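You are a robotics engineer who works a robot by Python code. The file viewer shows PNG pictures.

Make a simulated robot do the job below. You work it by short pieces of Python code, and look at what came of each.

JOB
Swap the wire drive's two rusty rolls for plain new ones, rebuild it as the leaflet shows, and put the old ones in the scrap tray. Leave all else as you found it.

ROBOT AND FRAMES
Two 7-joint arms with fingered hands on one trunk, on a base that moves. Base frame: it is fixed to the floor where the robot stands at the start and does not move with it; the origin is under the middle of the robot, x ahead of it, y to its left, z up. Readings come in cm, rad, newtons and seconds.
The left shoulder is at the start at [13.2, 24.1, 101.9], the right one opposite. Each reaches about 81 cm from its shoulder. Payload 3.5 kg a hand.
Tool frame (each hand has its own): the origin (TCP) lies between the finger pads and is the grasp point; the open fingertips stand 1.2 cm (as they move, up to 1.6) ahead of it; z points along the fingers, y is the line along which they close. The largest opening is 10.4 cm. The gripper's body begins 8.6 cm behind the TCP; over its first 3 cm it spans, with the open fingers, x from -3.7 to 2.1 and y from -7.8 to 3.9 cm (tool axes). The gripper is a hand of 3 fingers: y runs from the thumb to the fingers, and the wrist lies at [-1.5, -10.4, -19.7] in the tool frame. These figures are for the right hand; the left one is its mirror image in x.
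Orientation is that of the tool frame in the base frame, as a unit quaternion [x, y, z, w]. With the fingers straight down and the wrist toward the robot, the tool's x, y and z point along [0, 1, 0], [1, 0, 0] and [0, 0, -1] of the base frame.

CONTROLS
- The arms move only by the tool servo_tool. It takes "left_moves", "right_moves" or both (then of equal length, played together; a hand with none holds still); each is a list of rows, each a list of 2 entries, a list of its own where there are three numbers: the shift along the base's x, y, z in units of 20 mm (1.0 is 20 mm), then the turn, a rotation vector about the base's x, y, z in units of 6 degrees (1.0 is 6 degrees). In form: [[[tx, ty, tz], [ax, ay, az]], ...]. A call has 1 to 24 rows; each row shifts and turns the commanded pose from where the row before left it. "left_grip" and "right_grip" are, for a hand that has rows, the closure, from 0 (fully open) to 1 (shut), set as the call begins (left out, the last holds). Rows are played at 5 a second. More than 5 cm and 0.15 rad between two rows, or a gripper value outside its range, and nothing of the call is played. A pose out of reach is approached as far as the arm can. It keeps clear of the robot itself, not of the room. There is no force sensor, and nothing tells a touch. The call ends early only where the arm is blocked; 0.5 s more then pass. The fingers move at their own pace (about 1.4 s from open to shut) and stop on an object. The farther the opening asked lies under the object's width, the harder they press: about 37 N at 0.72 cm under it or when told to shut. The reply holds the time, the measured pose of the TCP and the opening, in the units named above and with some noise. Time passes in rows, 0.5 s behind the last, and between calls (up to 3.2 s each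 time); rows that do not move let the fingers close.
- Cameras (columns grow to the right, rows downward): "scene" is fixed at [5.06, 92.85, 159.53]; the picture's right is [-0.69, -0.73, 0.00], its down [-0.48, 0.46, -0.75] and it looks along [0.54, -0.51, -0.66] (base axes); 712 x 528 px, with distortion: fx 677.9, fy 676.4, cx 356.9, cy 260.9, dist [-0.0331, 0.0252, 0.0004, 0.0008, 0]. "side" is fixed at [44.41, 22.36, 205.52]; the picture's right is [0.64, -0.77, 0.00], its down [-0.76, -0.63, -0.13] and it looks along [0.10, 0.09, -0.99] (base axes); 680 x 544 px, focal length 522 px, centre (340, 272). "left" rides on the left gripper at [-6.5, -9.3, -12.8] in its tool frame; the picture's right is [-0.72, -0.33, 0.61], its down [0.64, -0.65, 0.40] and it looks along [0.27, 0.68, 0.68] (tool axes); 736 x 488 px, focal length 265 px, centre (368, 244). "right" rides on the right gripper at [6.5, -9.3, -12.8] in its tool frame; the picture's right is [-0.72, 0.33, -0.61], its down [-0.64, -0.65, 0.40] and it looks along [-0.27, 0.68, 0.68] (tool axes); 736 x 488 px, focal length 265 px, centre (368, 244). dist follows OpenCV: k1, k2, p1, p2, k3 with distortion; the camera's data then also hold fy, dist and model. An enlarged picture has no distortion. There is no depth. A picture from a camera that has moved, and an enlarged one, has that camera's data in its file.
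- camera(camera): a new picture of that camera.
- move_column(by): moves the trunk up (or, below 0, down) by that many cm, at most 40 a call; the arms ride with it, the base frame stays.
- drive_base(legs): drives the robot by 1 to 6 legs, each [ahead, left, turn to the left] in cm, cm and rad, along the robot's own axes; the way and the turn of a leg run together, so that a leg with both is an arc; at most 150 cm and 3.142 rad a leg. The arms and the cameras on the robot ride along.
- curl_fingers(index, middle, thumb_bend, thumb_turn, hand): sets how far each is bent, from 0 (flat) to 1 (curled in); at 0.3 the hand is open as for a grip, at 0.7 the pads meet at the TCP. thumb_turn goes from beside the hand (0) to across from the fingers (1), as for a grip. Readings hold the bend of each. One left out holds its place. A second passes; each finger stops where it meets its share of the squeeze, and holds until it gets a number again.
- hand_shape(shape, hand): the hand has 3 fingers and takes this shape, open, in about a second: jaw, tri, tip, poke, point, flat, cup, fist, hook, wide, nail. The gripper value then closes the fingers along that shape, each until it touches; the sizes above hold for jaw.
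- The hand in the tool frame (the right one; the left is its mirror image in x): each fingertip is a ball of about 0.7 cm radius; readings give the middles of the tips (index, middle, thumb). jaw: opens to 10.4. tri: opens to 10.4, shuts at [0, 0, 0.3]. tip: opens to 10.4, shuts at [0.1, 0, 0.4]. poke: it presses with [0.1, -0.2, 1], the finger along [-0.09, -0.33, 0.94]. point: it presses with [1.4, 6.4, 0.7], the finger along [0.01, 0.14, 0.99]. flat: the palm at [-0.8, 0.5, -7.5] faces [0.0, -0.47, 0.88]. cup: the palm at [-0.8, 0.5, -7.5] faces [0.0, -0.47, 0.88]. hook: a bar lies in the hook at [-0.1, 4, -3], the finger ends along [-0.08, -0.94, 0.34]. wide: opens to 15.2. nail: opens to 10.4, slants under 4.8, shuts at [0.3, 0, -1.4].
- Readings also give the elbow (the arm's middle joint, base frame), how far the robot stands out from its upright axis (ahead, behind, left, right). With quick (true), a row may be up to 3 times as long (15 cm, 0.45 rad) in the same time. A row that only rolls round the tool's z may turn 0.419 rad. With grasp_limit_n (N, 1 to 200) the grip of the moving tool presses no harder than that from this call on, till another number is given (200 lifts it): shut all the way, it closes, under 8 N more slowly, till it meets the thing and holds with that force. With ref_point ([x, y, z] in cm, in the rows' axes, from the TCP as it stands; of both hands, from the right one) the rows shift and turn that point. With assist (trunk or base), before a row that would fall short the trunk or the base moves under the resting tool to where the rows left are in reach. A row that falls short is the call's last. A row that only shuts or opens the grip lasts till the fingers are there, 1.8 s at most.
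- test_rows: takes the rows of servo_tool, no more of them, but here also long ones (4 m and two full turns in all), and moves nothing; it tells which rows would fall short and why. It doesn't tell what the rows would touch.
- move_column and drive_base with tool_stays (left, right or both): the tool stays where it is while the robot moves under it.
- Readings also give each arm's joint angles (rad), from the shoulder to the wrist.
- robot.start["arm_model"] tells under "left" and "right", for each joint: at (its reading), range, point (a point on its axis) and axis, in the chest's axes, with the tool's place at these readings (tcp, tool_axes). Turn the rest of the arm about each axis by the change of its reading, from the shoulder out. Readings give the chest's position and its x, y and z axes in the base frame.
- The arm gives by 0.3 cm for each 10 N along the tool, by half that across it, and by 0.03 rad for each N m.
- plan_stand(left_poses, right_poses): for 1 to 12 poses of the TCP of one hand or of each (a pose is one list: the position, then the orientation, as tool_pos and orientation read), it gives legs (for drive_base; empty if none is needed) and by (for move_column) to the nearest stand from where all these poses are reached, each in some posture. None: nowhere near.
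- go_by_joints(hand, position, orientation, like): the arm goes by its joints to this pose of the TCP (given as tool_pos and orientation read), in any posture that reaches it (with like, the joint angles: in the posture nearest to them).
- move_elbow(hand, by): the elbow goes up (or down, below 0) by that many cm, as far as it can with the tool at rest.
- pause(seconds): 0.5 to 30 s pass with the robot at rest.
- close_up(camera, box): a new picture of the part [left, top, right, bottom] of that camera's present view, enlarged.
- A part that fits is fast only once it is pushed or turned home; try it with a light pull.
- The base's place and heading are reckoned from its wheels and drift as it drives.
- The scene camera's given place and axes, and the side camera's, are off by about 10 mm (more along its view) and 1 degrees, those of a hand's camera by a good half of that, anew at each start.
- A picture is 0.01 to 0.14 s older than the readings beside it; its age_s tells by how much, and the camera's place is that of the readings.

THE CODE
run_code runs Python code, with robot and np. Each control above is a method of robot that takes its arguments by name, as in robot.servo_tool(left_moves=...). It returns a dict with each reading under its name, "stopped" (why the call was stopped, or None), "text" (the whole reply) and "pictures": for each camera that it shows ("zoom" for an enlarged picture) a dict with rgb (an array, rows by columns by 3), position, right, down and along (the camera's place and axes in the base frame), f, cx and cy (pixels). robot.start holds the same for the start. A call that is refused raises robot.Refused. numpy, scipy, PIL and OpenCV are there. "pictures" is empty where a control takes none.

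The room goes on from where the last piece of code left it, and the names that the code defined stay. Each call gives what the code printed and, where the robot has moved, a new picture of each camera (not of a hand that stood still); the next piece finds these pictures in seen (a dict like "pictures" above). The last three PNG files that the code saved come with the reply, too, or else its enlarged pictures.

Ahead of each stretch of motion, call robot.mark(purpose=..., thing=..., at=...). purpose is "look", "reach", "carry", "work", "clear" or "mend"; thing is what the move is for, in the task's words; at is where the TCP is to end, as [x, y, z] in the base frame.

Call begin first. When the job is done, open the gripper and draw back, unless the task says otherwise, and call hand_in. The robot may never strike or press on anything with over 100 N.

Request:
begin()

```text
The code runs in /workdir/runs/start0.
t: 0.0
left_tool_pos: [37.42, 34.31, 115.4]
left_orientation: [0.707, 0.707, -0.001, 0.0]
left_grip_width: 10.36
left_shape: jaw
left_bend: [0.3, 0.3, 0.3, 0.97]
left_fingertips: [[-0.53, 5.85, 0.27], [1.13, 5.88, 0.43], [0.01, -5.91, 0.16]]
left_joint angles: [2.96, 1.229, -1.436, 1.929, 1.916, -2.011, 0.787]
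left_elbow: [18.85, 51.65, 113.4]
right_tool_pos: [47.43, -2.56, 117.78]
right_orientation: [0.707, 0.707, 0.0, 0.0]
right_grip_width: 10.37
right_shape: jaw
right_bend: [0.3, 0.3, 0.3, 0.97]
right_fingertips: [[0.64, 5.82, 0.27], [-1.11, 5.89, 0.37], [0.11, -5.93, 0.17]]
right_joint angles: [2.58, 0.19, -1.141, 1.45, -1.581, 2.009, -1.874]
right_elbow: [35.54, -27.3, 121.75]
trunk travel left (down, up): [-11.9, 63.5]
robot x, y, heading: [0.15, 0.31, 0.002]
stands out: [54.9, 24.0, 58.2, 34.3]
chest position: [11.29, 0.03, 102.46]
chest axes: [[0.949, 0.0, -0.3151], [0.0, 1.0, 0.0], [0.3151, 0.0, 0.949]]
at 0 s; pictures: scene, right, left, side
```

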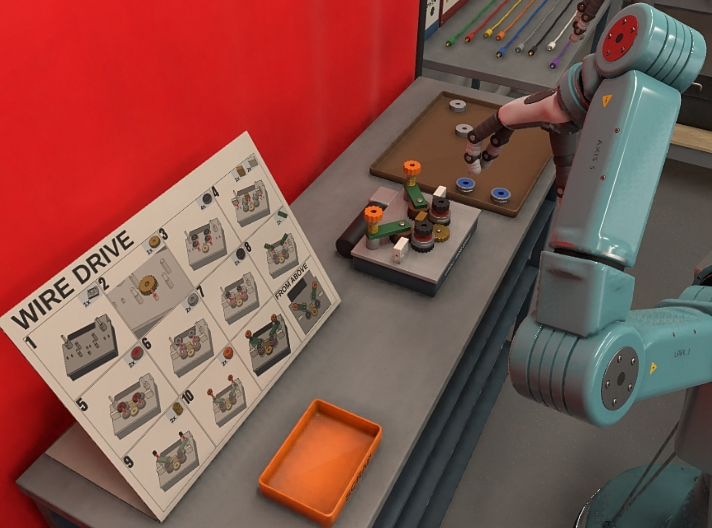

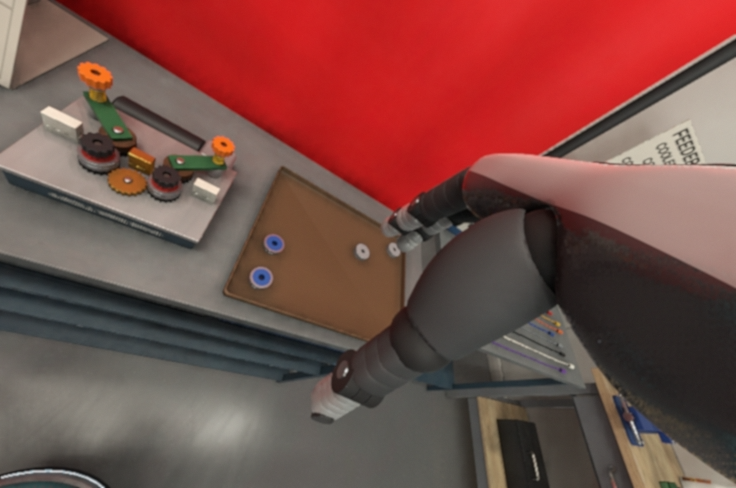

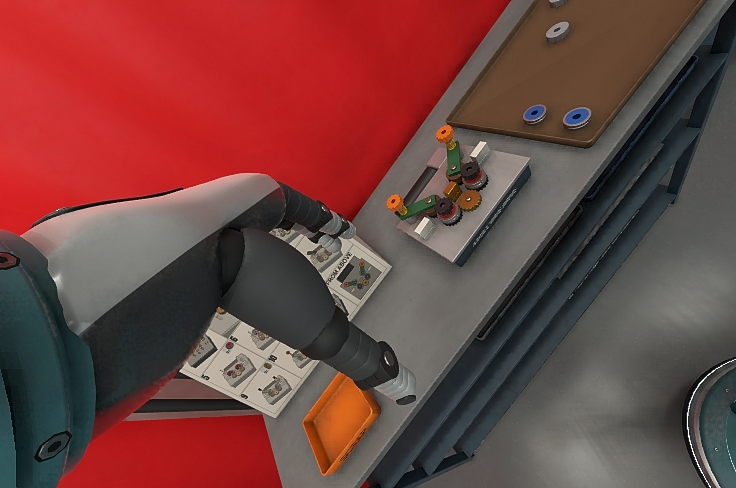

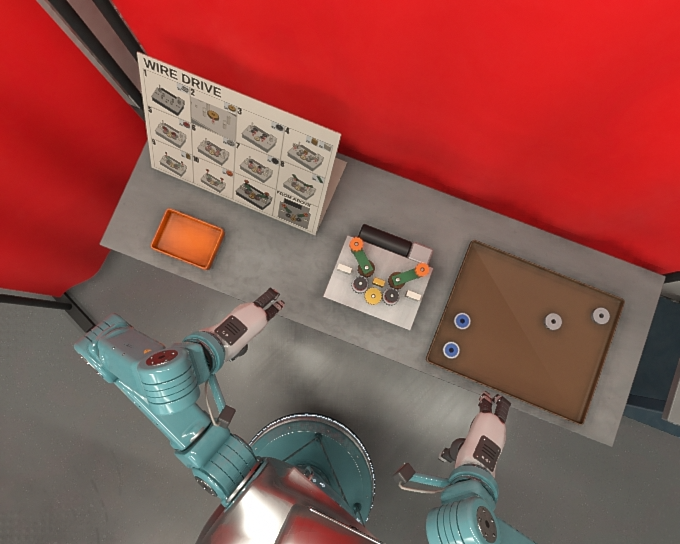

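```python
from PIL import Image
import cv2, json
print(robot.start.keys())
for k,v in robot.start['pictures'].items():
    print(k,{a:b for a,b in v.items() if a!='rgb'})
def save(r,name,cam='zoom'):
    Image.fromarray(r['pictures'][cam]['rgb']).save(name)
r=robot.close_up(camera='scene',box=[0,120,350,528]); save(r,'a.png'); print(r['text'])
print({a:b for a,b in r['pictures']['zoom'].items() if a!='rgb'}, r['pictures']['zoom']['rgb'].shape)
r=robot.close_up(camera='scene',box=[325,150,495,300]); save(r,'b.png')
r=robot.close_up(camera='side',box=[315,210,445,335]); save(r,'c.png')
```

```text
dict_keys(['stopped', 'text', 't', 'left_tool_pos', 'left_orientation', 'left_grip_width', 'left_shape', 'left_bend', 'left_fingertips', 'left_joint angles', 'left_elbow', 'right_tool_pos', 'right_orientation', 'right_grip_width', 'right_shape', 'right_bend', 'right_fingertips', 'right_joint angles', 'right_elbow', 'trunk travel left (down, up)', 'robot x, y, heading', 'stands out', 'chest position', 'chest axes', 'pictures', 'arm_model'])
scene {'position': array([  5.06,  92.85, 159.53]), 'right': array([-0.687 , -0.7267,  0.    ]), 'down': array([-0.4817,  0.4555, -0.7487]), 'along': array([ 0.544 , -0.5143, -0.663 ]), 'f': 677.9, 'cx': 356.9, 'cy': 260.9, 'fy': 676.4, 'dist': array([-0.0331,  0.0252,  0.0004,  0.0008,  0.    ]), 'model': 'radial', 'age_s': 0.109}
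right {'position': array([ 38.  ,   4.  , 130.66]), 'right': array([ 0.327 , -0.7201,  0.612 ]), 'down': array([-0.6523, -0.6405, -0.4052]), 'along': array([ 0.6838, -0.2668, -0.6792]), 'f': 264.8, 'cx': 368.0, 'cy': 244.0, 'age_s': 0.126}
left {'position': array([ 28.13,  27.88, 128.38]), 'right': array([-0.3271, -0.7195, -0.6126]), 'down': array([-0.6518,  0.6412, -0.4051]), 'along': array([ 0.6843,  0.2668, -0.6787]), 'f': 264.8, 'cx': 368.0, 'cy': 244.0, 'age_s': 0.097}
side {'position': array([ 44.41,  22.36, 205.52]), 'right': array([ 0.6375, -0.7705,  0.    ]), 'down': array([-0.7635, -0.6317, -0.1339]), 'along': array([ 0.1032,  0.0854, -0.991 ]), 'f': 522.1, 'cx': 340.0, 'cy': 272.0, 'age_s': 0.113}
1.27 times; it has an f, cx and cy of its own
{'position': array([  5.06,  92.85, 159.53]), 'right': array([-0.687 , -0.7267,  0.    ]), 'down': array([-0.4817,  0.4555, -0.7487]), 'along': array([ 0.544 , -0.5143, -0.663 ]), 'f': 863.3, 'cx': 467.8, 'cy': 181.6, 'age_s': 0.109} (526, 712, 3)
at 0 s; pictures: a.png, b.png, c.png
```

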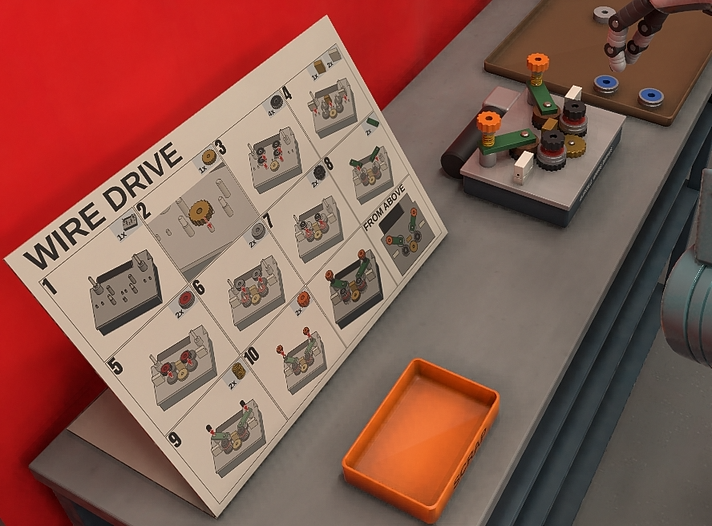

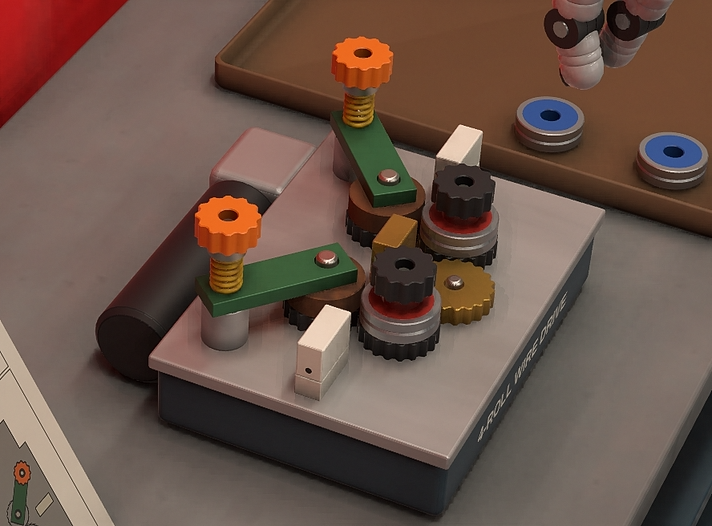

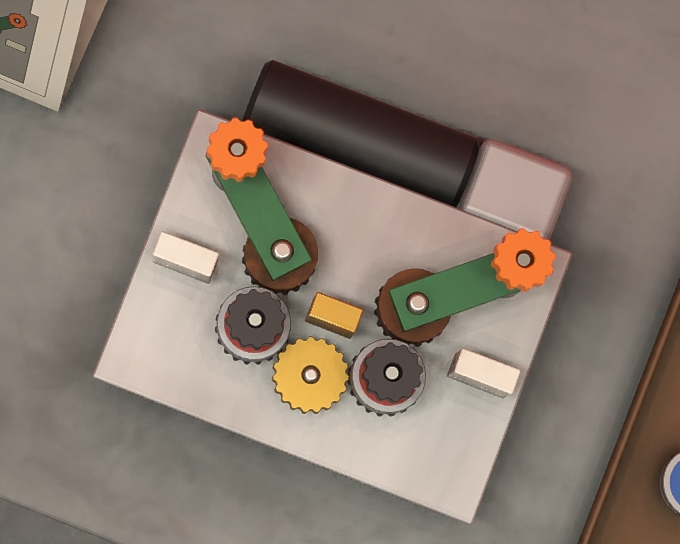

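```python
r=robot.close_up(camera='scene',box=[10,270,150,400]); save(r,'a.png')
r=robot.close_up(camera='scene',box=[140,150,290,290]); save(r,'b.png')
r=robot.close_up(camera='scene',box=[70,330,220,500]); save(r,'c.png')
```

```text
at 0 s; pictures: a.png, b.png, c.png
```

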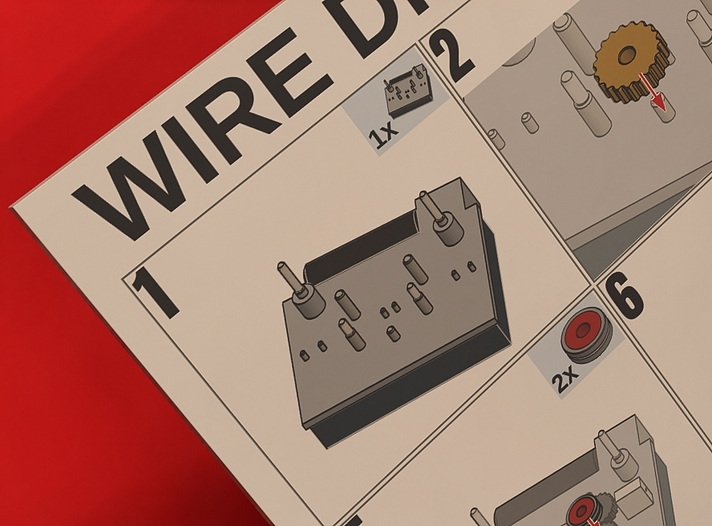

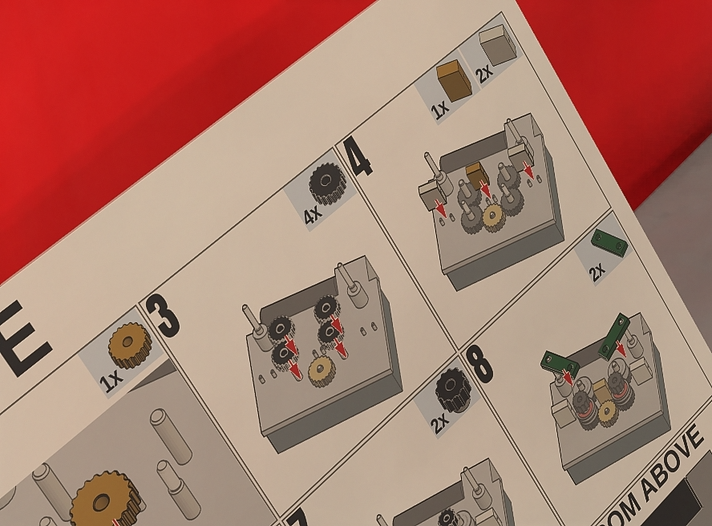

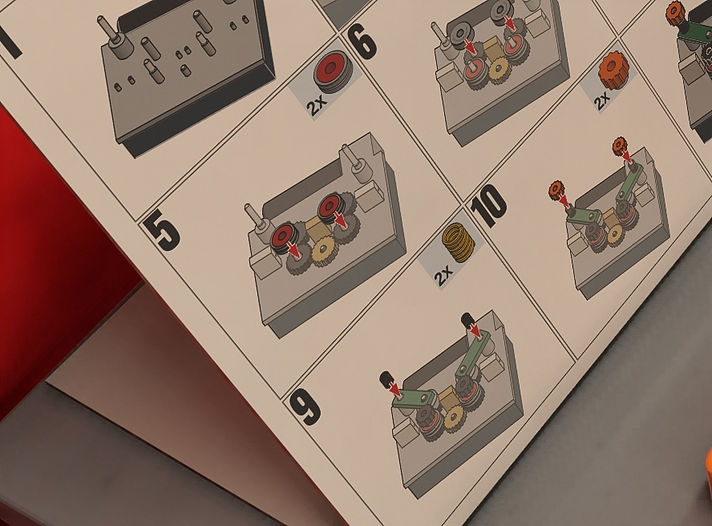

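```python
r=robot.close_up(camera='scene',box=[160,270,280,380]); save(r,'a.png')
r=robot.close_up(camera='scene',box=[190,310,310,430]); save(r,'b.png')
r=robot.close_up(camera='scene',box=[235,200,345,340]); save(r,'c.png')
```

```text
at 0 s; pictures: a.png, b.png, c.png
```

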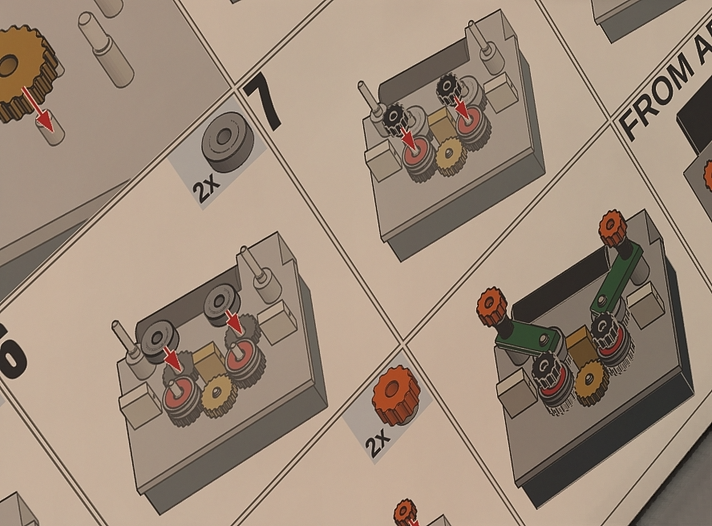

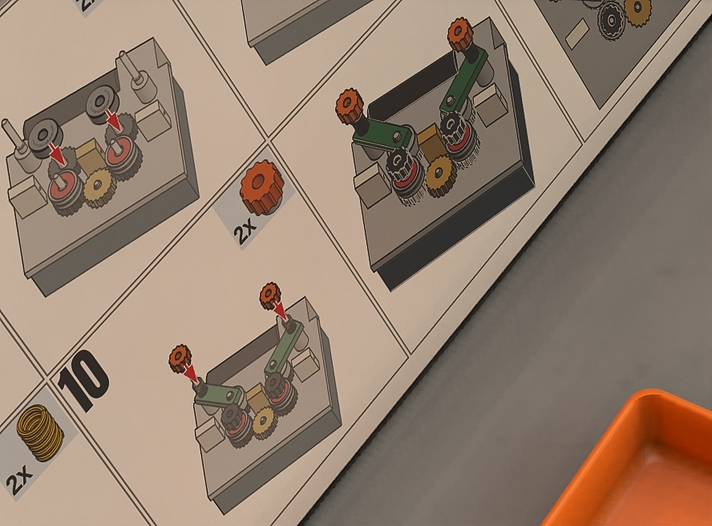

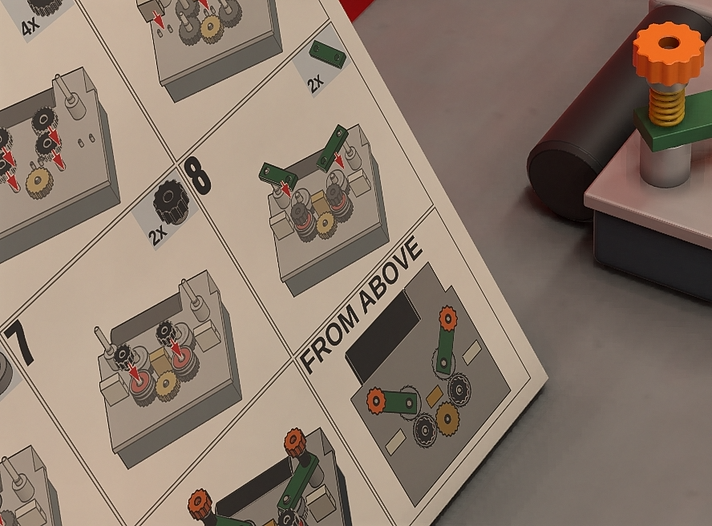

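```python
def zoom(cam,c,w,name=None):
    W,H={'scene':(712,528),'side':(680,544),'left':(736,488),'right':(736,488)}[cam]
    h=w*H/W
    r=robot.close_up(camera=cam,box=[c[0]-w/2,c[1]-h/2,c[0]+w/2,c[1]+h/2])
    p=r['pictures']['zoom']
    if name: Image.fromarray(p['rgb']).save(name)
    return p
Z={}
Z['sc1']=zoom('scene',(408,215),119,'a.png')
Z['sc2']=zoom('scene',(470,145),130,'b.png')
Z['sd1']=zoom('side',(385,275),113,'c.png')
for k in Z: print(k,Z[k]['f'],Z[k]['cx'],Z[k]['cy'],Z[k]['rgb'].shape)
print(robot.start['arm_model'])
```

```text
sc1 4027.8 52.1 536.7 (526, 712, 3)
sc2 3667.8 -257.8 893.4 (526, 712, 3)
sd1 3141.9 69.2 253.9 (544, 680, 3)
{'left': {'at': [2.96008, 1.22906, -1.43571, 1.92807, 1.91567, -2.0101, 0.78697], 'range': [[-1.15192, 2.96706], [-0.40143, 2.56563], [-2.56563, 2.56563], [0.03491, 2.51327], [-2.86234, 2.86234], [-2.00713, 2.00713], [-3.00197, 3.00197]], 'point': [[2.0, 17.35, 0.0], [2.0, 24.05, 0.0], [2.55, 32.58, 2.98], [3.93, 51.51, 12.65], [4.24, 48.01, 21.33], [4.48, 35.88, 35.86], [9.01, 35.87, 32.73]], 'axis': [[0.0, -1.0, 0.0], [-0.9836, 0.0, 0.1806], [-0.0605, -0.9421, -0.3297], [0.9975, -0.0451, -0.0541], [-0.0126, 0.6407, -0.7677], [-0.4025, -0.7061, -0.5827], [-0.8231, 0.0005, 0.5679]], 'slides': [False, False, False, False, False, False, False], 'tcp': [20.61, 34.36, 20.44], 'tool_axes': [[0.0004, 1.0, -0.0003], [0.9489, -0.0003, 0.3156], [0.3156, -0.0004, -0.9489]]}, 'right': {'at': [2.57872, 0.19094, -1.14162, 1.45089, -1.58162, 2.0094, -1.87501], 'range': [[-1.15192, 2.96706], [-0.40143, 2.56563], [-2.56563, 2.56563], [0.03491, 2.51327], [-2.86234, 2.86234], [-2.00713, 2.00713], [-3.00197, 3.00197]], 'point': [[2.0, -17.35, 0.0], [2.0, -24.05, 0.0], [6.74, -25.77, 7.51], [17.05, -27.21, 26.1], [16.9, -20.36, 32.48],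 [13.2, -4.01, 41.28], [17.72, -4.01, 38.15]], 'axis': [[0.0, -1.0, 0.0], [0.8458, 0.0, -0.5336], [0.5239, -0.1898, 0.8304], [-0.8112, -0.4085, 0.4184], [-0.1953, 0.8637, 0.4646], [-0.5423, 0.2996, -0.7849], [0.8228, 0.0002, -0.5684]], 'slides': [False, False, False, False, False, False, False], 'tcp': [29.33, -2.5, 25.85], 'tool_axes': [[-0.0001, 1.0, 0.0001], [0.9491, 0.0001, 0.315], [0.315, 0.0002, -0.9491]]}}
at 0 s; pictures: a.png, b.png, c.png
```

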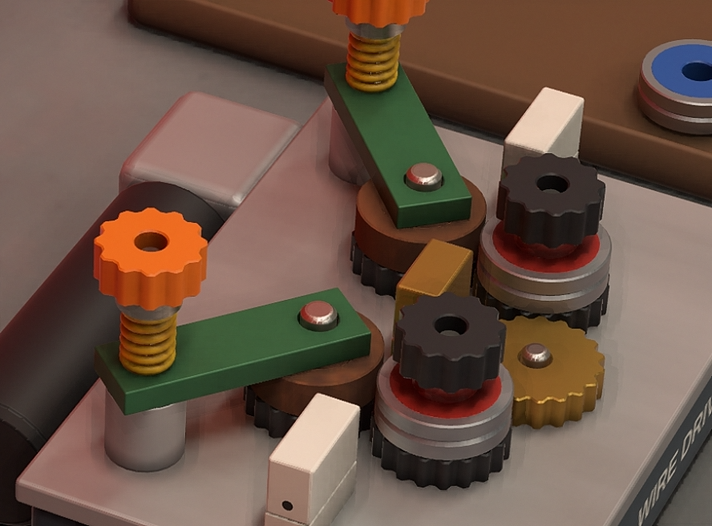

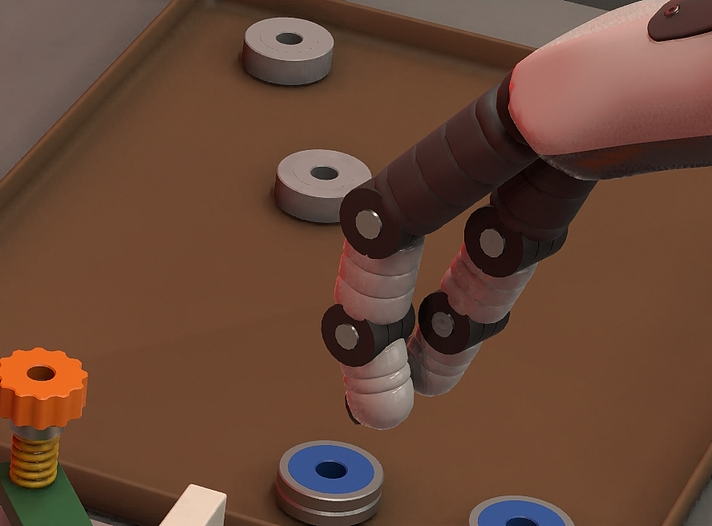

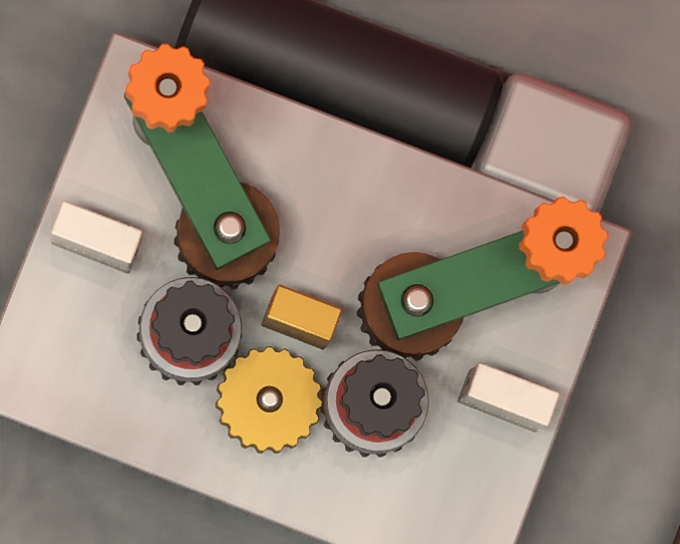

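```python
Z['l1']=zoom('left',(455,185),190,'a.png')
Z['r1']=zoom('right',(140,135),230,'b.png')
Z['sd2']=zoom('side',(530,330),220,'c.png')
for k in Z: print(k,Z[k]['f'],Z[k]['cx'],Z[k]['cy'],Z[k]['rgb'].shape, Z[k]['position'],Z[k]['along'])
```

```text
sc1 4027.8 52.1 536.7 (526, 712, 3) [  5.06  92.85 159.53] [ 0.544  -0.5143 -0.663 ]
sc2 3667.8 -257.8 893.4 (526, 712, 3) [  5.06  92.85 159.53] [ 0.544  -0.5143 -0.663 ]
sd1 3141.9 69.2 253.9 (544, 680, 3) [ 44.41  22.36 205.52] [ 0.1032  0.0854 -0.991 ]
l1 1025.5 31.0 472.5 (488, 736, 3) [ 28.13  27.88 128.38] [ 0.6843  0.2668 -0.6787]
r1 847.3 1097.6 592.8 (488, 736, 3) [ 38.     4.   130.66] [ 0.6838 -0.2668 -0.6792]
sd2 1613.8 -247.3 92.7 (544, 680, 3) [ 44.41  22.36 205.52] [ 0.1032  0.0854 -0.991 ]
at 0 s; pictures: a.png, b.png, c.png
```

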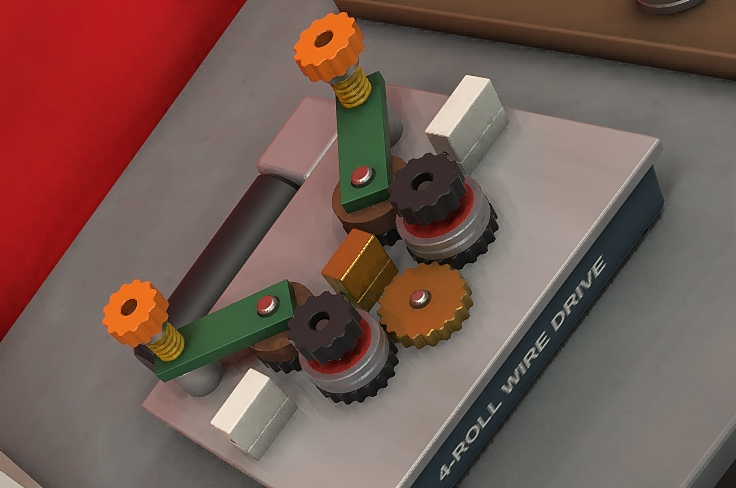

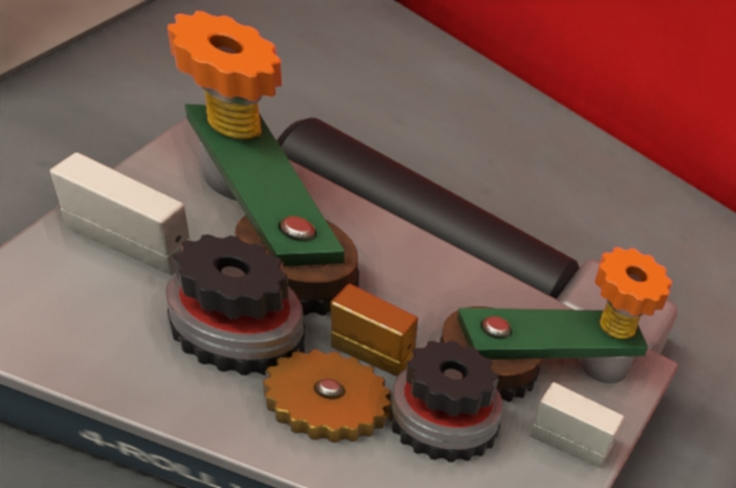

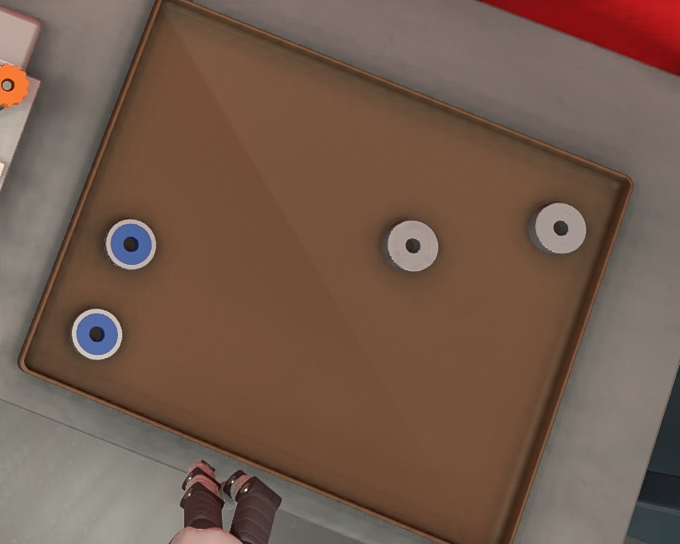

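```python
from scipy.spatial.transform import Rotation as Rot
from scipy.optimize import least_squares
def ray(p,u,v):
    x=(u-p['cx'])/p['f']; y=(v-p['cy'])/p.get('fy',p['f'])
    d=p['along']+x*p['right']+y*p['down']; return np.array(p['position']),d/np.linalg.norm(d)
def proj(p,X):
    d=np.array(X)-p['position']; z=d@p['along']
    return np.array([p['cx']+p['f']*(d@p['right'])/z, p['cy']+p.get('fy',p['f'])*(d@p['down'])/z])
def tri(rs):
    A=np.zeros((3,3));b=np.zeros(3)
    for o,d in rs:
        M=np.eye(3)-np.outer(d,d);A+=M;b+=M@o
    X=np.linalg.solve(A,b)
    return X,[np.linalg.norm(np.cross(X-o,d)) for o,d in rs]
def onz(p,u,v,z):
    o,d=ray(p,u,v); return o+d*(z-o[2])/d[2]
obs={
'KA':[('sc1',151,241),('sd1',167,86),('l1',130,307),('r1',226,44)],
'KB':[('sd1',566,239),('l1',324,39),('r1',636,274),('sc2',41,373)],
'PA':[('sc1',319,312),('sd1',230,227),('l1',267,303),('r1',297,225)],
'PB':[('sc1',424,173),('sd1',418,299),('l1',361,174),('r1',497,325)],
'BA':[('sc1',451,324),('sd1',192,322),('l1',319,320),('r1',232,266)],
'BB':[('sc1',552,183),('sd1',382,397),('l1',423,181),('r1',453,371)],
'G':[('sc1',536,352),('sd1',269,399),('l1',419,297),('r1',329,387)],
'N1':[('sc2',323,173),('sd2',413,245)],
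'N2':[('sc2',289,38),('sd2',561,228)],
'U1':[('sc2',331,469),('sd2',131,244)],
}
for k,o in obs.items():
    X,e=tri([ray(Z[c],u,v) for c,u,v in o]); print(k,X.round(2),np.round(e,2))
    oo=[(c,u,v) for c,u,v in o if c[0] in 'lr']
    if len(oo)==2:
        X,e=tri([ray(Z[c],u,v) for c,u,v in oo]); print('   hands',X.round(2),np.round(e,2))
```

```text
KA [63.38 33.05 96.3 ] [0.89 0.78 0.96 0.17]
   hands [62.37 32.08 97.79] [0.16 0.16]
KB [68.28 18.79 96.  ] [0.9  0.92 0.02 1.11]
   hands [67.32 18.31 97.32] [0.16 0.16]
PA [61.48 28.37 92.45] [0.96 0.81 0.95 0.23]
   hands [60.51 27.58 94.06] [0.23 0.23]
PB [63.88 21.44 92.26] [1.05 0.87 0.92 0.18]
   hands [62.97 20.9  93.71] [0.25 0.25]
BA [57.8  27.2  93.44] [0.97 0.81 0.89 0.28]
   hands [57.   26.49 94.91] [0.26 0.26]
BB [60.15 20.24 93.21] [1.11 0.89 0.88 0.27]
   hands [59.32 19.75 94.6 ] [0.27 0.27]
G [57.78 23.33 90.27] [1.04 0.84 0.87 0.35]
   hands [57.01 22.77 91.76] [0.32 0.32]
N1 [ 80.6  -11.78  84.83] [1.27 1.27]
N2 [ 88.83 -19.59  84.56] [1.35 1.35]
U1 [67.    4.46 85.44] [1.09 1.09]
at 0 s; pictures: none, as the robot has not moved
```

```python
S=robot.start
def T_of(r,h):
    return np.array(r[h+'_tool_pos']),Rot.from_quat(r[h+'_orientation']).as_matrix()
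def tips(r,h):
    p,R=T_of(r,h); return p+np.array(r[h+'_fingertips'])@R.T
for h in ['left','right']:
    for X in tips(S,h):
        print(h,X.round(2),{c:proj(S['pictures'][c],X).round(0) for c in S['pictures']})
Z['scL']=zoom('scene',(515,160),130,'a.png')
Z['sdL']=zoom('side',(245,320),113,'b.png')
Z['sdR']=zoom('side',(480,430),113,'c.png')
```

```text
left [ 43.27  33.78 115.12] {'scene': array([497., 160.]), 'right': array([-878., -447.]), 'left': array([354., 235.]), 'side': array([285., 305.])}
left [ 43.3   35.44 114.96] {'scene': array([488., 166.]), 'right': array([-1002.,  -530.]), 'left': array([341., 249.]), 'side': array([278., 299.])}
left [ 31.51  34.32 115.25] {'scene': array([581., 204.]), 'right': array([4660., 1394.]), 'left': array([415., 392.]), 'side': array([238., 356.])}
right [ 53.25  -1.92 117.51] {'scene': array([593.,  31.]), 'right': array([383., 234.]), 'left': array([ 685., -251.]), 'side': array([488., 396.])}
right [ 53.32  -3.67 117.41] {'scene': array([598.,  28.]), 'right': array([398., 248.]), 'left': array([ 713., -280.]), 'side': array([496., 402.])}
right [ 41.5   -2.45 117.61] {'scene': array([667.,  54.]), 'right': array([323., 390.]), 'left': array([1129., -509.]), 'side': array([446., 455.])}
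at 0 s; pictures: a.png, b.png, c.png
```

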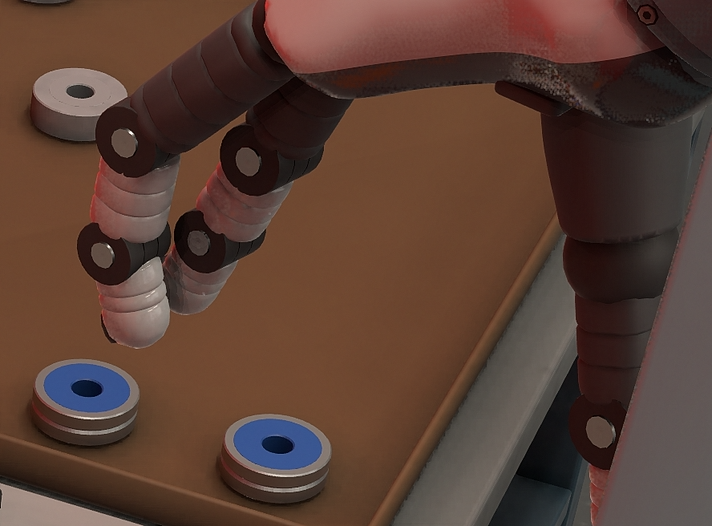

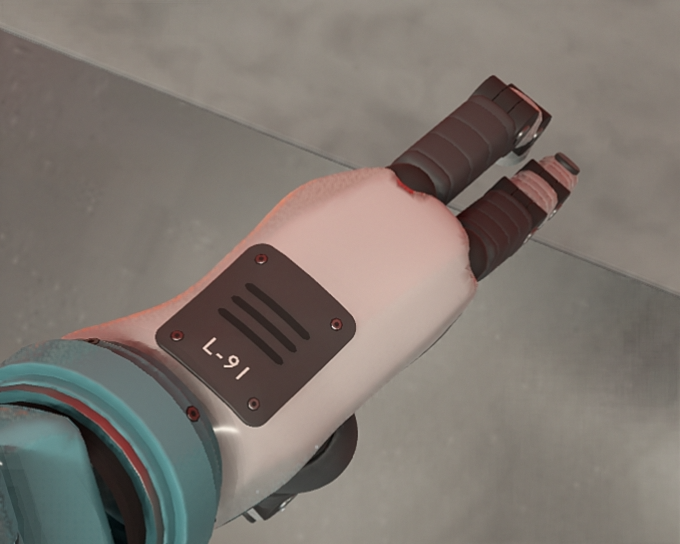

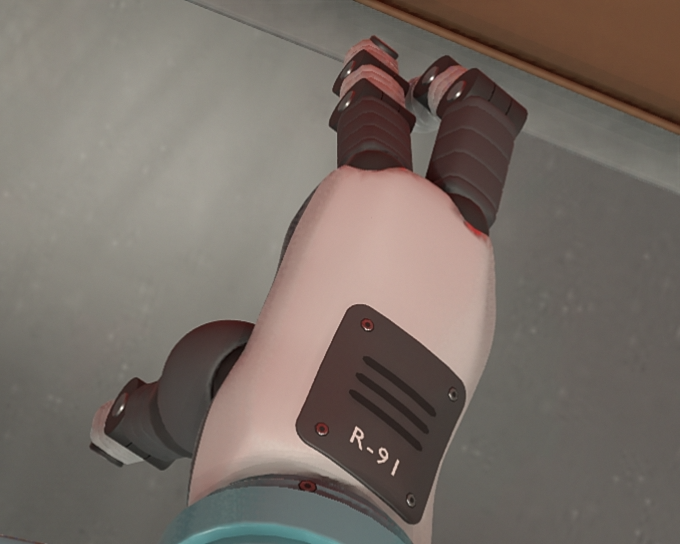

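```python
from PIL import ImageDraw
def overlay(p,pts,name,rad=0.7):
    im=Image.fromarray(p['rgb']).copy(); d=ImageDraw.Draw(im)
    for X in pts:
        u,v=proj(p,X); z=(np.array(X)-p['position'])@p['along']; r=rad*p['f']/z
        d.ellipse([u-r,v-r,u+r,v+r],outline=(0,255,0)); d.line([u-3,v,u+3,v],fill=(0,255,0)); d.line([u,v-3,u,v+3],fill=(0,255,0))
    im.save(name)
Z['lf']=zoom('left',(340,235),123); overlay(Z['lf'],tips(S,'left'),'a.png')
Z['lt']=zoom('left',(400,380),123); overlay(Z['lt'],tips(S,'left'),'b.png')
Z['rf']=zoom('right',(400,235),123); overlay(Z['rf'],tips(S,'right'),'c.png')
```

```text
at 0 s; pictures: a.png, b.png, c.png
```

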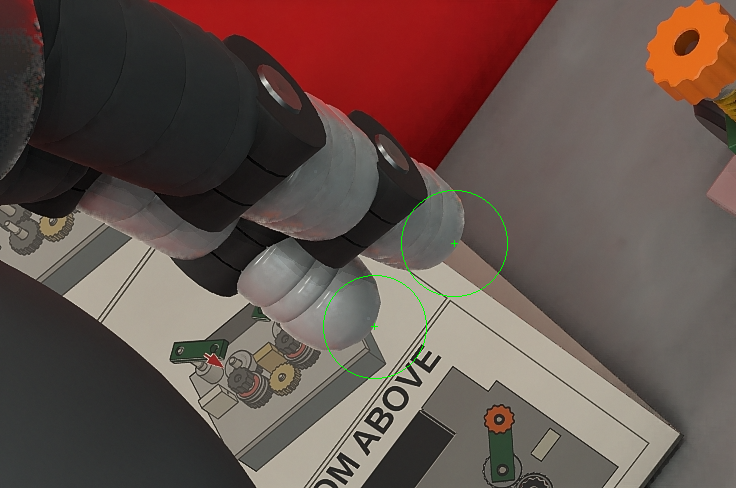

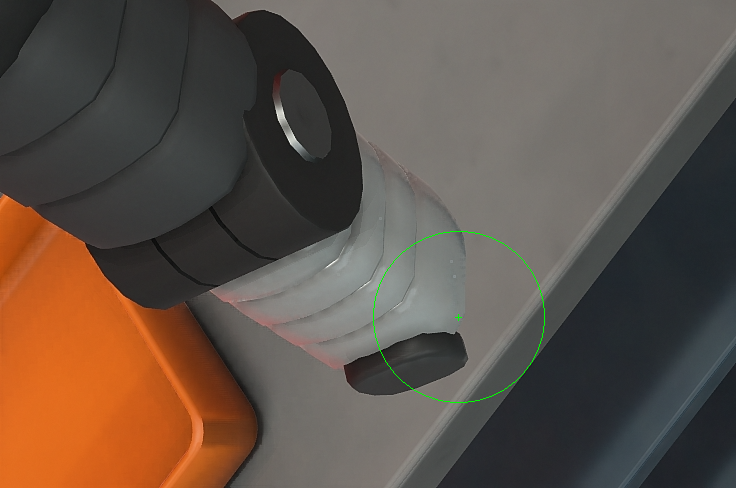

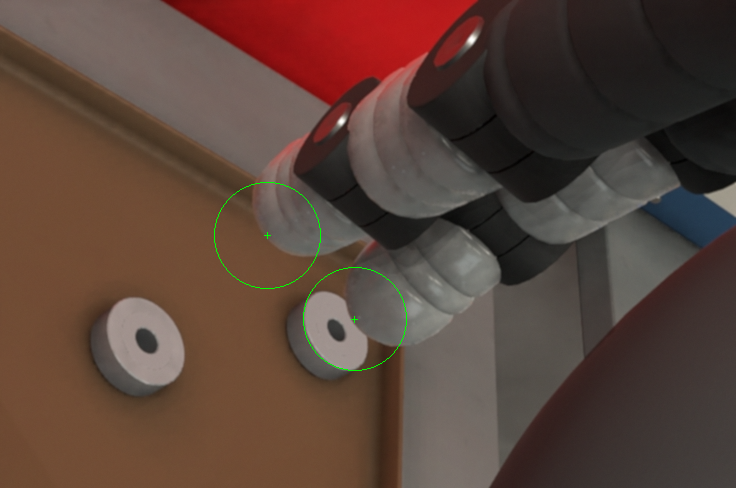

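```python
Z['sc3']=zoom('scene',(410,225),180,'a.png')
Z['sd3']=zoom('side',(378,275),150,'b.png')
Z['r2']=zoom('right',(320,255),220,'c.png')
```

```text
at 0 s; pictures: a.png, b.png, c.png
```

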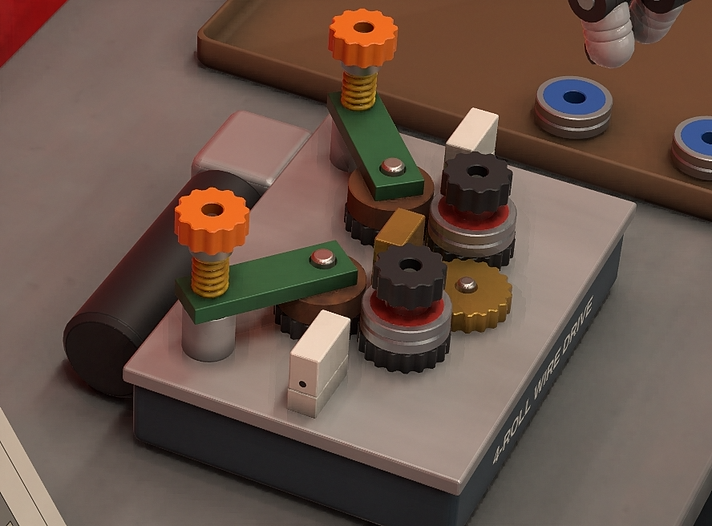

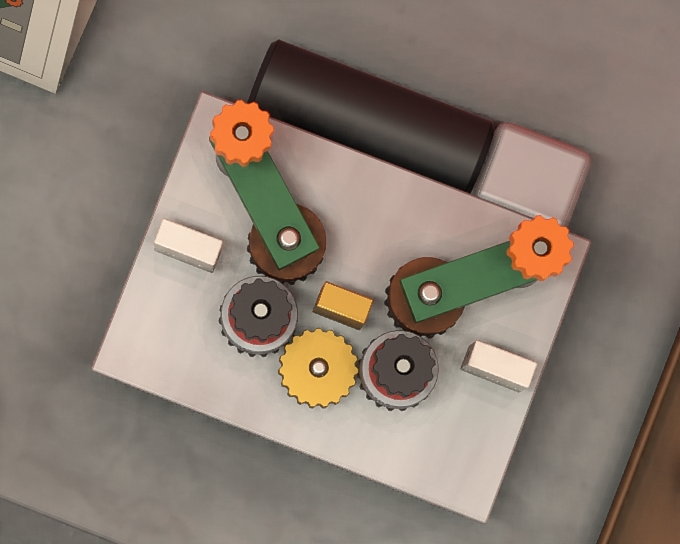

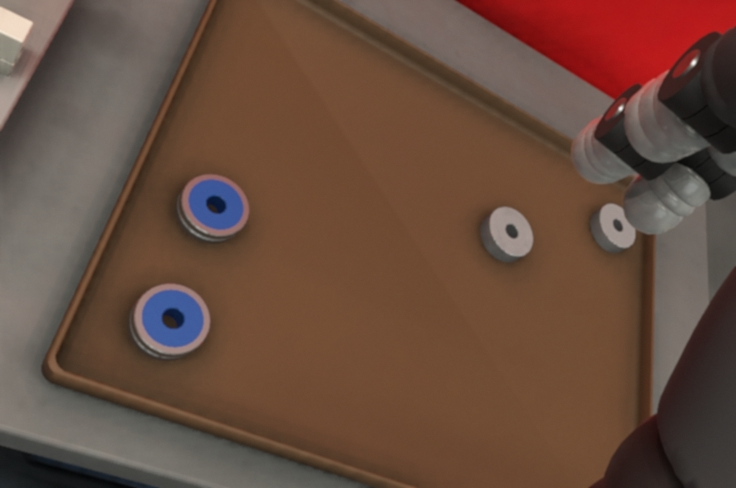

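```python
Z['l2']=zoom('left',(560,70),200,'a.png')
Z['sd4']=zoom('side',(200,235),220,'b.png')
Z['sc4']=zoom('scene',(320,450),200,'c.png')
```

```text
at 0 s; pictures: a.png, b.png, c.png
```

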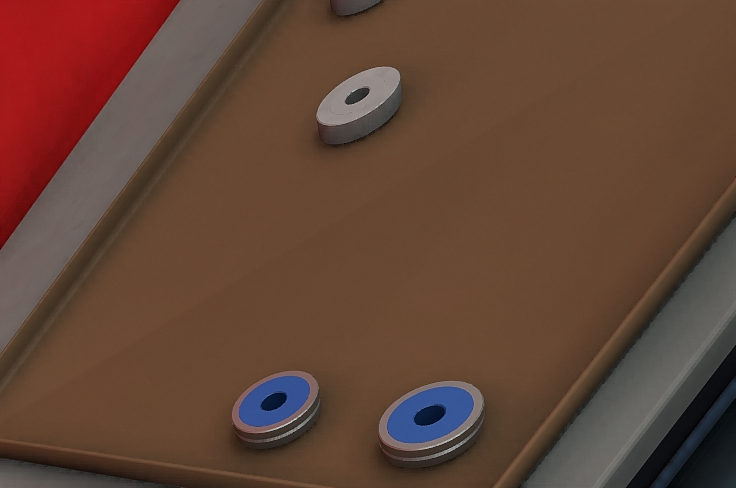

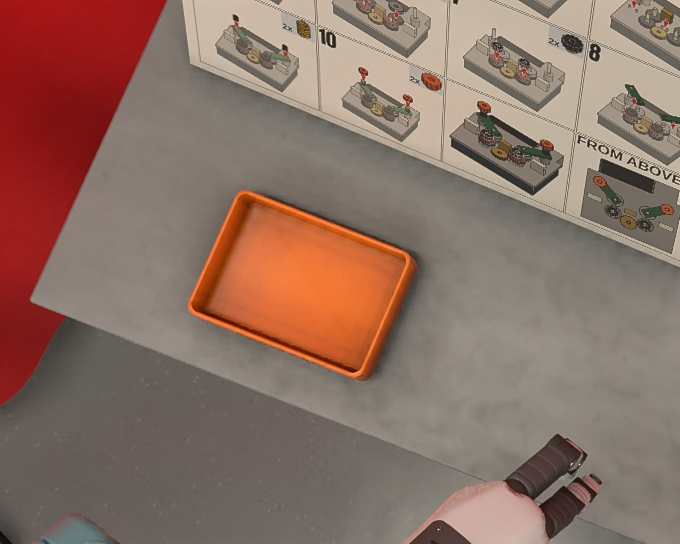

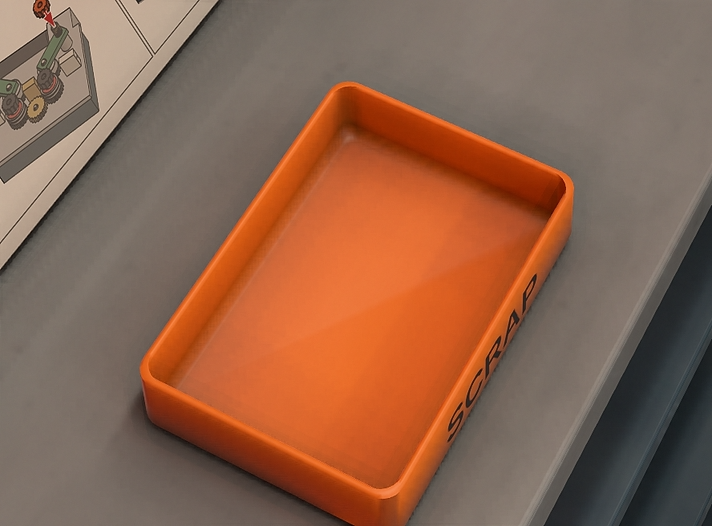

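```python
def camof(k):
    return 'scene' if k.startswith('sc') else 'side' if k.startswith('sd') else 'left' if k[0]=='l' else 'right'
def corr(p,e):
    # e: 3 translation (cam axes, cm), 3 rotation (cam axes, rad)
    R=np.stack([p['right'],p['down'],p['along']],1)
    U,_,Vt=np.linalg.svd(R); R=U@Vt
    R2=R@Rot.from_rotvec(e[3:]).as_matrix()
    q=dict(p); q['position']=np.array(p['position'])+R@e[:3]; q['right'],q['down'],q['along']=R2.T
    return q
obs['KB']+=[('sc3',363,27)]
obs['N1']+=[('r2',512,231),('l2',357,96)]
obs['N2']+=[('r2',618,225)]
obs['U1']+=[('r2',216,204),('l2',273,401)]
obs['U2']=[('scL',277,444),('sd2',97,334),('r2',173,318),('l2',429,415)]
obs['C_fl']=[('sc3',459,484),('sd3',93,369)]
obs['C_fr']=[('sc3',636,203),('sd3',486,521),('l1',661,139)]
obs['C_bl']=[('sc3',123,366),('sd3',202,93),('l1',143,404)]
obs['C_br']=[('sd3',591,240),('r1',676,366)]
obs['T1']=[('sc4',344,84),('sd4',412,257)]
obs['T2']=[('sc4',570,177),('sd4',365,376)]
obs['T3']=[('sc4',391,493),('sd4',191,307)]
obs['T4']=[('sc4',144,374),('sd4',243,193)]
samez=[['KA','KB'],['PA','PB'],['BA','BB'],['N1','N2','U1','U2'],['C_fl','C_fr','C_bl','C_br'],['T1','T2','T3','T4']]
CAMS=['scene','side','left','right']
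def BA(obs,samez,sig=1.0,verbose=True):
    names=list(obs); X0=np.array([tri([ray(Z[c],u,v) for c,u,v in obs[k]])[0] for k in names])
    def res(x):
        E=x[:24].reshape(4,6); X=dict(zip(names,x[24:].reshape(-1,3))); r=[]
        cc={}
        for k in names:
            for c,u,v in obs[k]:
                if c not in cc: cc[c]=corr(Z[c],E[CAMS.index(camof(c))])
                r+=list((proj(cc[c],X[k])-[u,v])/(sig*(2.5 if k[0]=='T' else 1)))
        for g in samez:
            zs=np.array([X[k][2] for k in g]); r+=list((zs-zs.mean())/0.02)
        for i in range(4):
            s=1 if i<2 else 0.55
            r+=list(E[i,:3]/(s*np.array([0.6,0.6,1.0])))+list(E[i,3:]/(s*0.011))
        return np.array(r)
    s=least_squares(res,np.r_[np.zeros(24),X0.ravel()])
    E=dict(zip(CAMS,s.x[:24].reshape(4,6))); X=dict(zip(names,s.x[24:].reshape(-1,3)))
    cov=np.linalg.inv(s.jac.T@s.jac); sd=np.sqrt(np.diag(cov))
    if verbose:
        print('cost',s.cost,len(s.fun))
        for c in CAMS: print(c,E[c][:3].round(2),np.degrees(E[c][3:]).round(2))
        for i,k in enumerate(names): print(k,X[k].round(2),sd[24+3*i:27+3*i].round(2),[ (c,)+tuple((proj(corr(Z[c],E[camof(c)]),X[k])-[u,v]).round(1)) for c,u,v in obs[k] if np.abs(proj(corr(Z[c],E[camof(c)]),X[k])-[u,v]).max()>1.5])
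    return E,X
E,X=BA(obs,samez)
def C(k): return corr(Z[k],E[camof(k)])
overlay(C('lf'),tips(S,'left'),'a.png');overlay(C('scL'),tips(S,'left'),'b.png');overlay(C('rf'),tips(S,'right'),'c.png')
```

```text
cost 23.812242067086352 166
scene [-0.35 -0.31 -0.45] [0.51 1.3  0.55]
side [-0.01 -0.18  0.86] [-0.24  0.35  0.22]
left [ 0.02  0.   -0.87] [-0.43  0.31 -0.36]
right [-0.1   0.04  0.56] [ 0.28 -0.08  0.03]
KA [62.57 32.08 97.39] [0.39 0.27 0.42] []
KB [67.13 18.09 97.39] [0.42 0.27 0.42] []
PA [60.63 27.48 93.68] [0.39 0.26 0.44] []
PB [62.87 20.67 93.67] [0.4  0.26 0.44] []
BA [57.04 26.32 94.62] [0.37 0.25 0.44] []
BB [59.23 19.51 94.61] [0.38 0.26 0.44] []
G [56.96 22.53 91.63] [0.38 0.25 0.46] []
N1 [ 78.66 -12.28  87.56] [0.55 0.42 0.5 ] []
N2 [ 86.49 -19.87  87.57] [0.61 0.48 0.5 ] []
U1 [65.73  3.61 87.57] [0.44 0.32 0.5 ] []
U2 [59.08  1.58 87.56] [0.41 0.32 0.5 ] []
C_fl [50.11 30.96 90.3 ] [0.35 0.26 0.47] []
C_fr [56.41 11.6  90.31] [0.38 0.28 0.47] [('sd3', np.float64(0.1), np.float64(1.6))]
C_bl [64.1  35.43 90.32] [0.42 0.28 0.47] []
C_br [70.35 16.16 90.3 ] [0.46 0.28 0.47] []
T1 [47.33 58.15 88.6 ] [0.38 0.38 0.52] []
T2 [38.61 55.1  88.6 ] [0.34 0.36 0.52] []
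T3 [34.31 67.93 88.6 ] [0.35 0.42 0.52] [('sd4', np.float64(1.4), np.float64(2.8))]
T4 [43.13 70.89 88.6 ] [0.38 0.45 0.52] []
at 0 s; pictures: a.png, b.png, c.png
```

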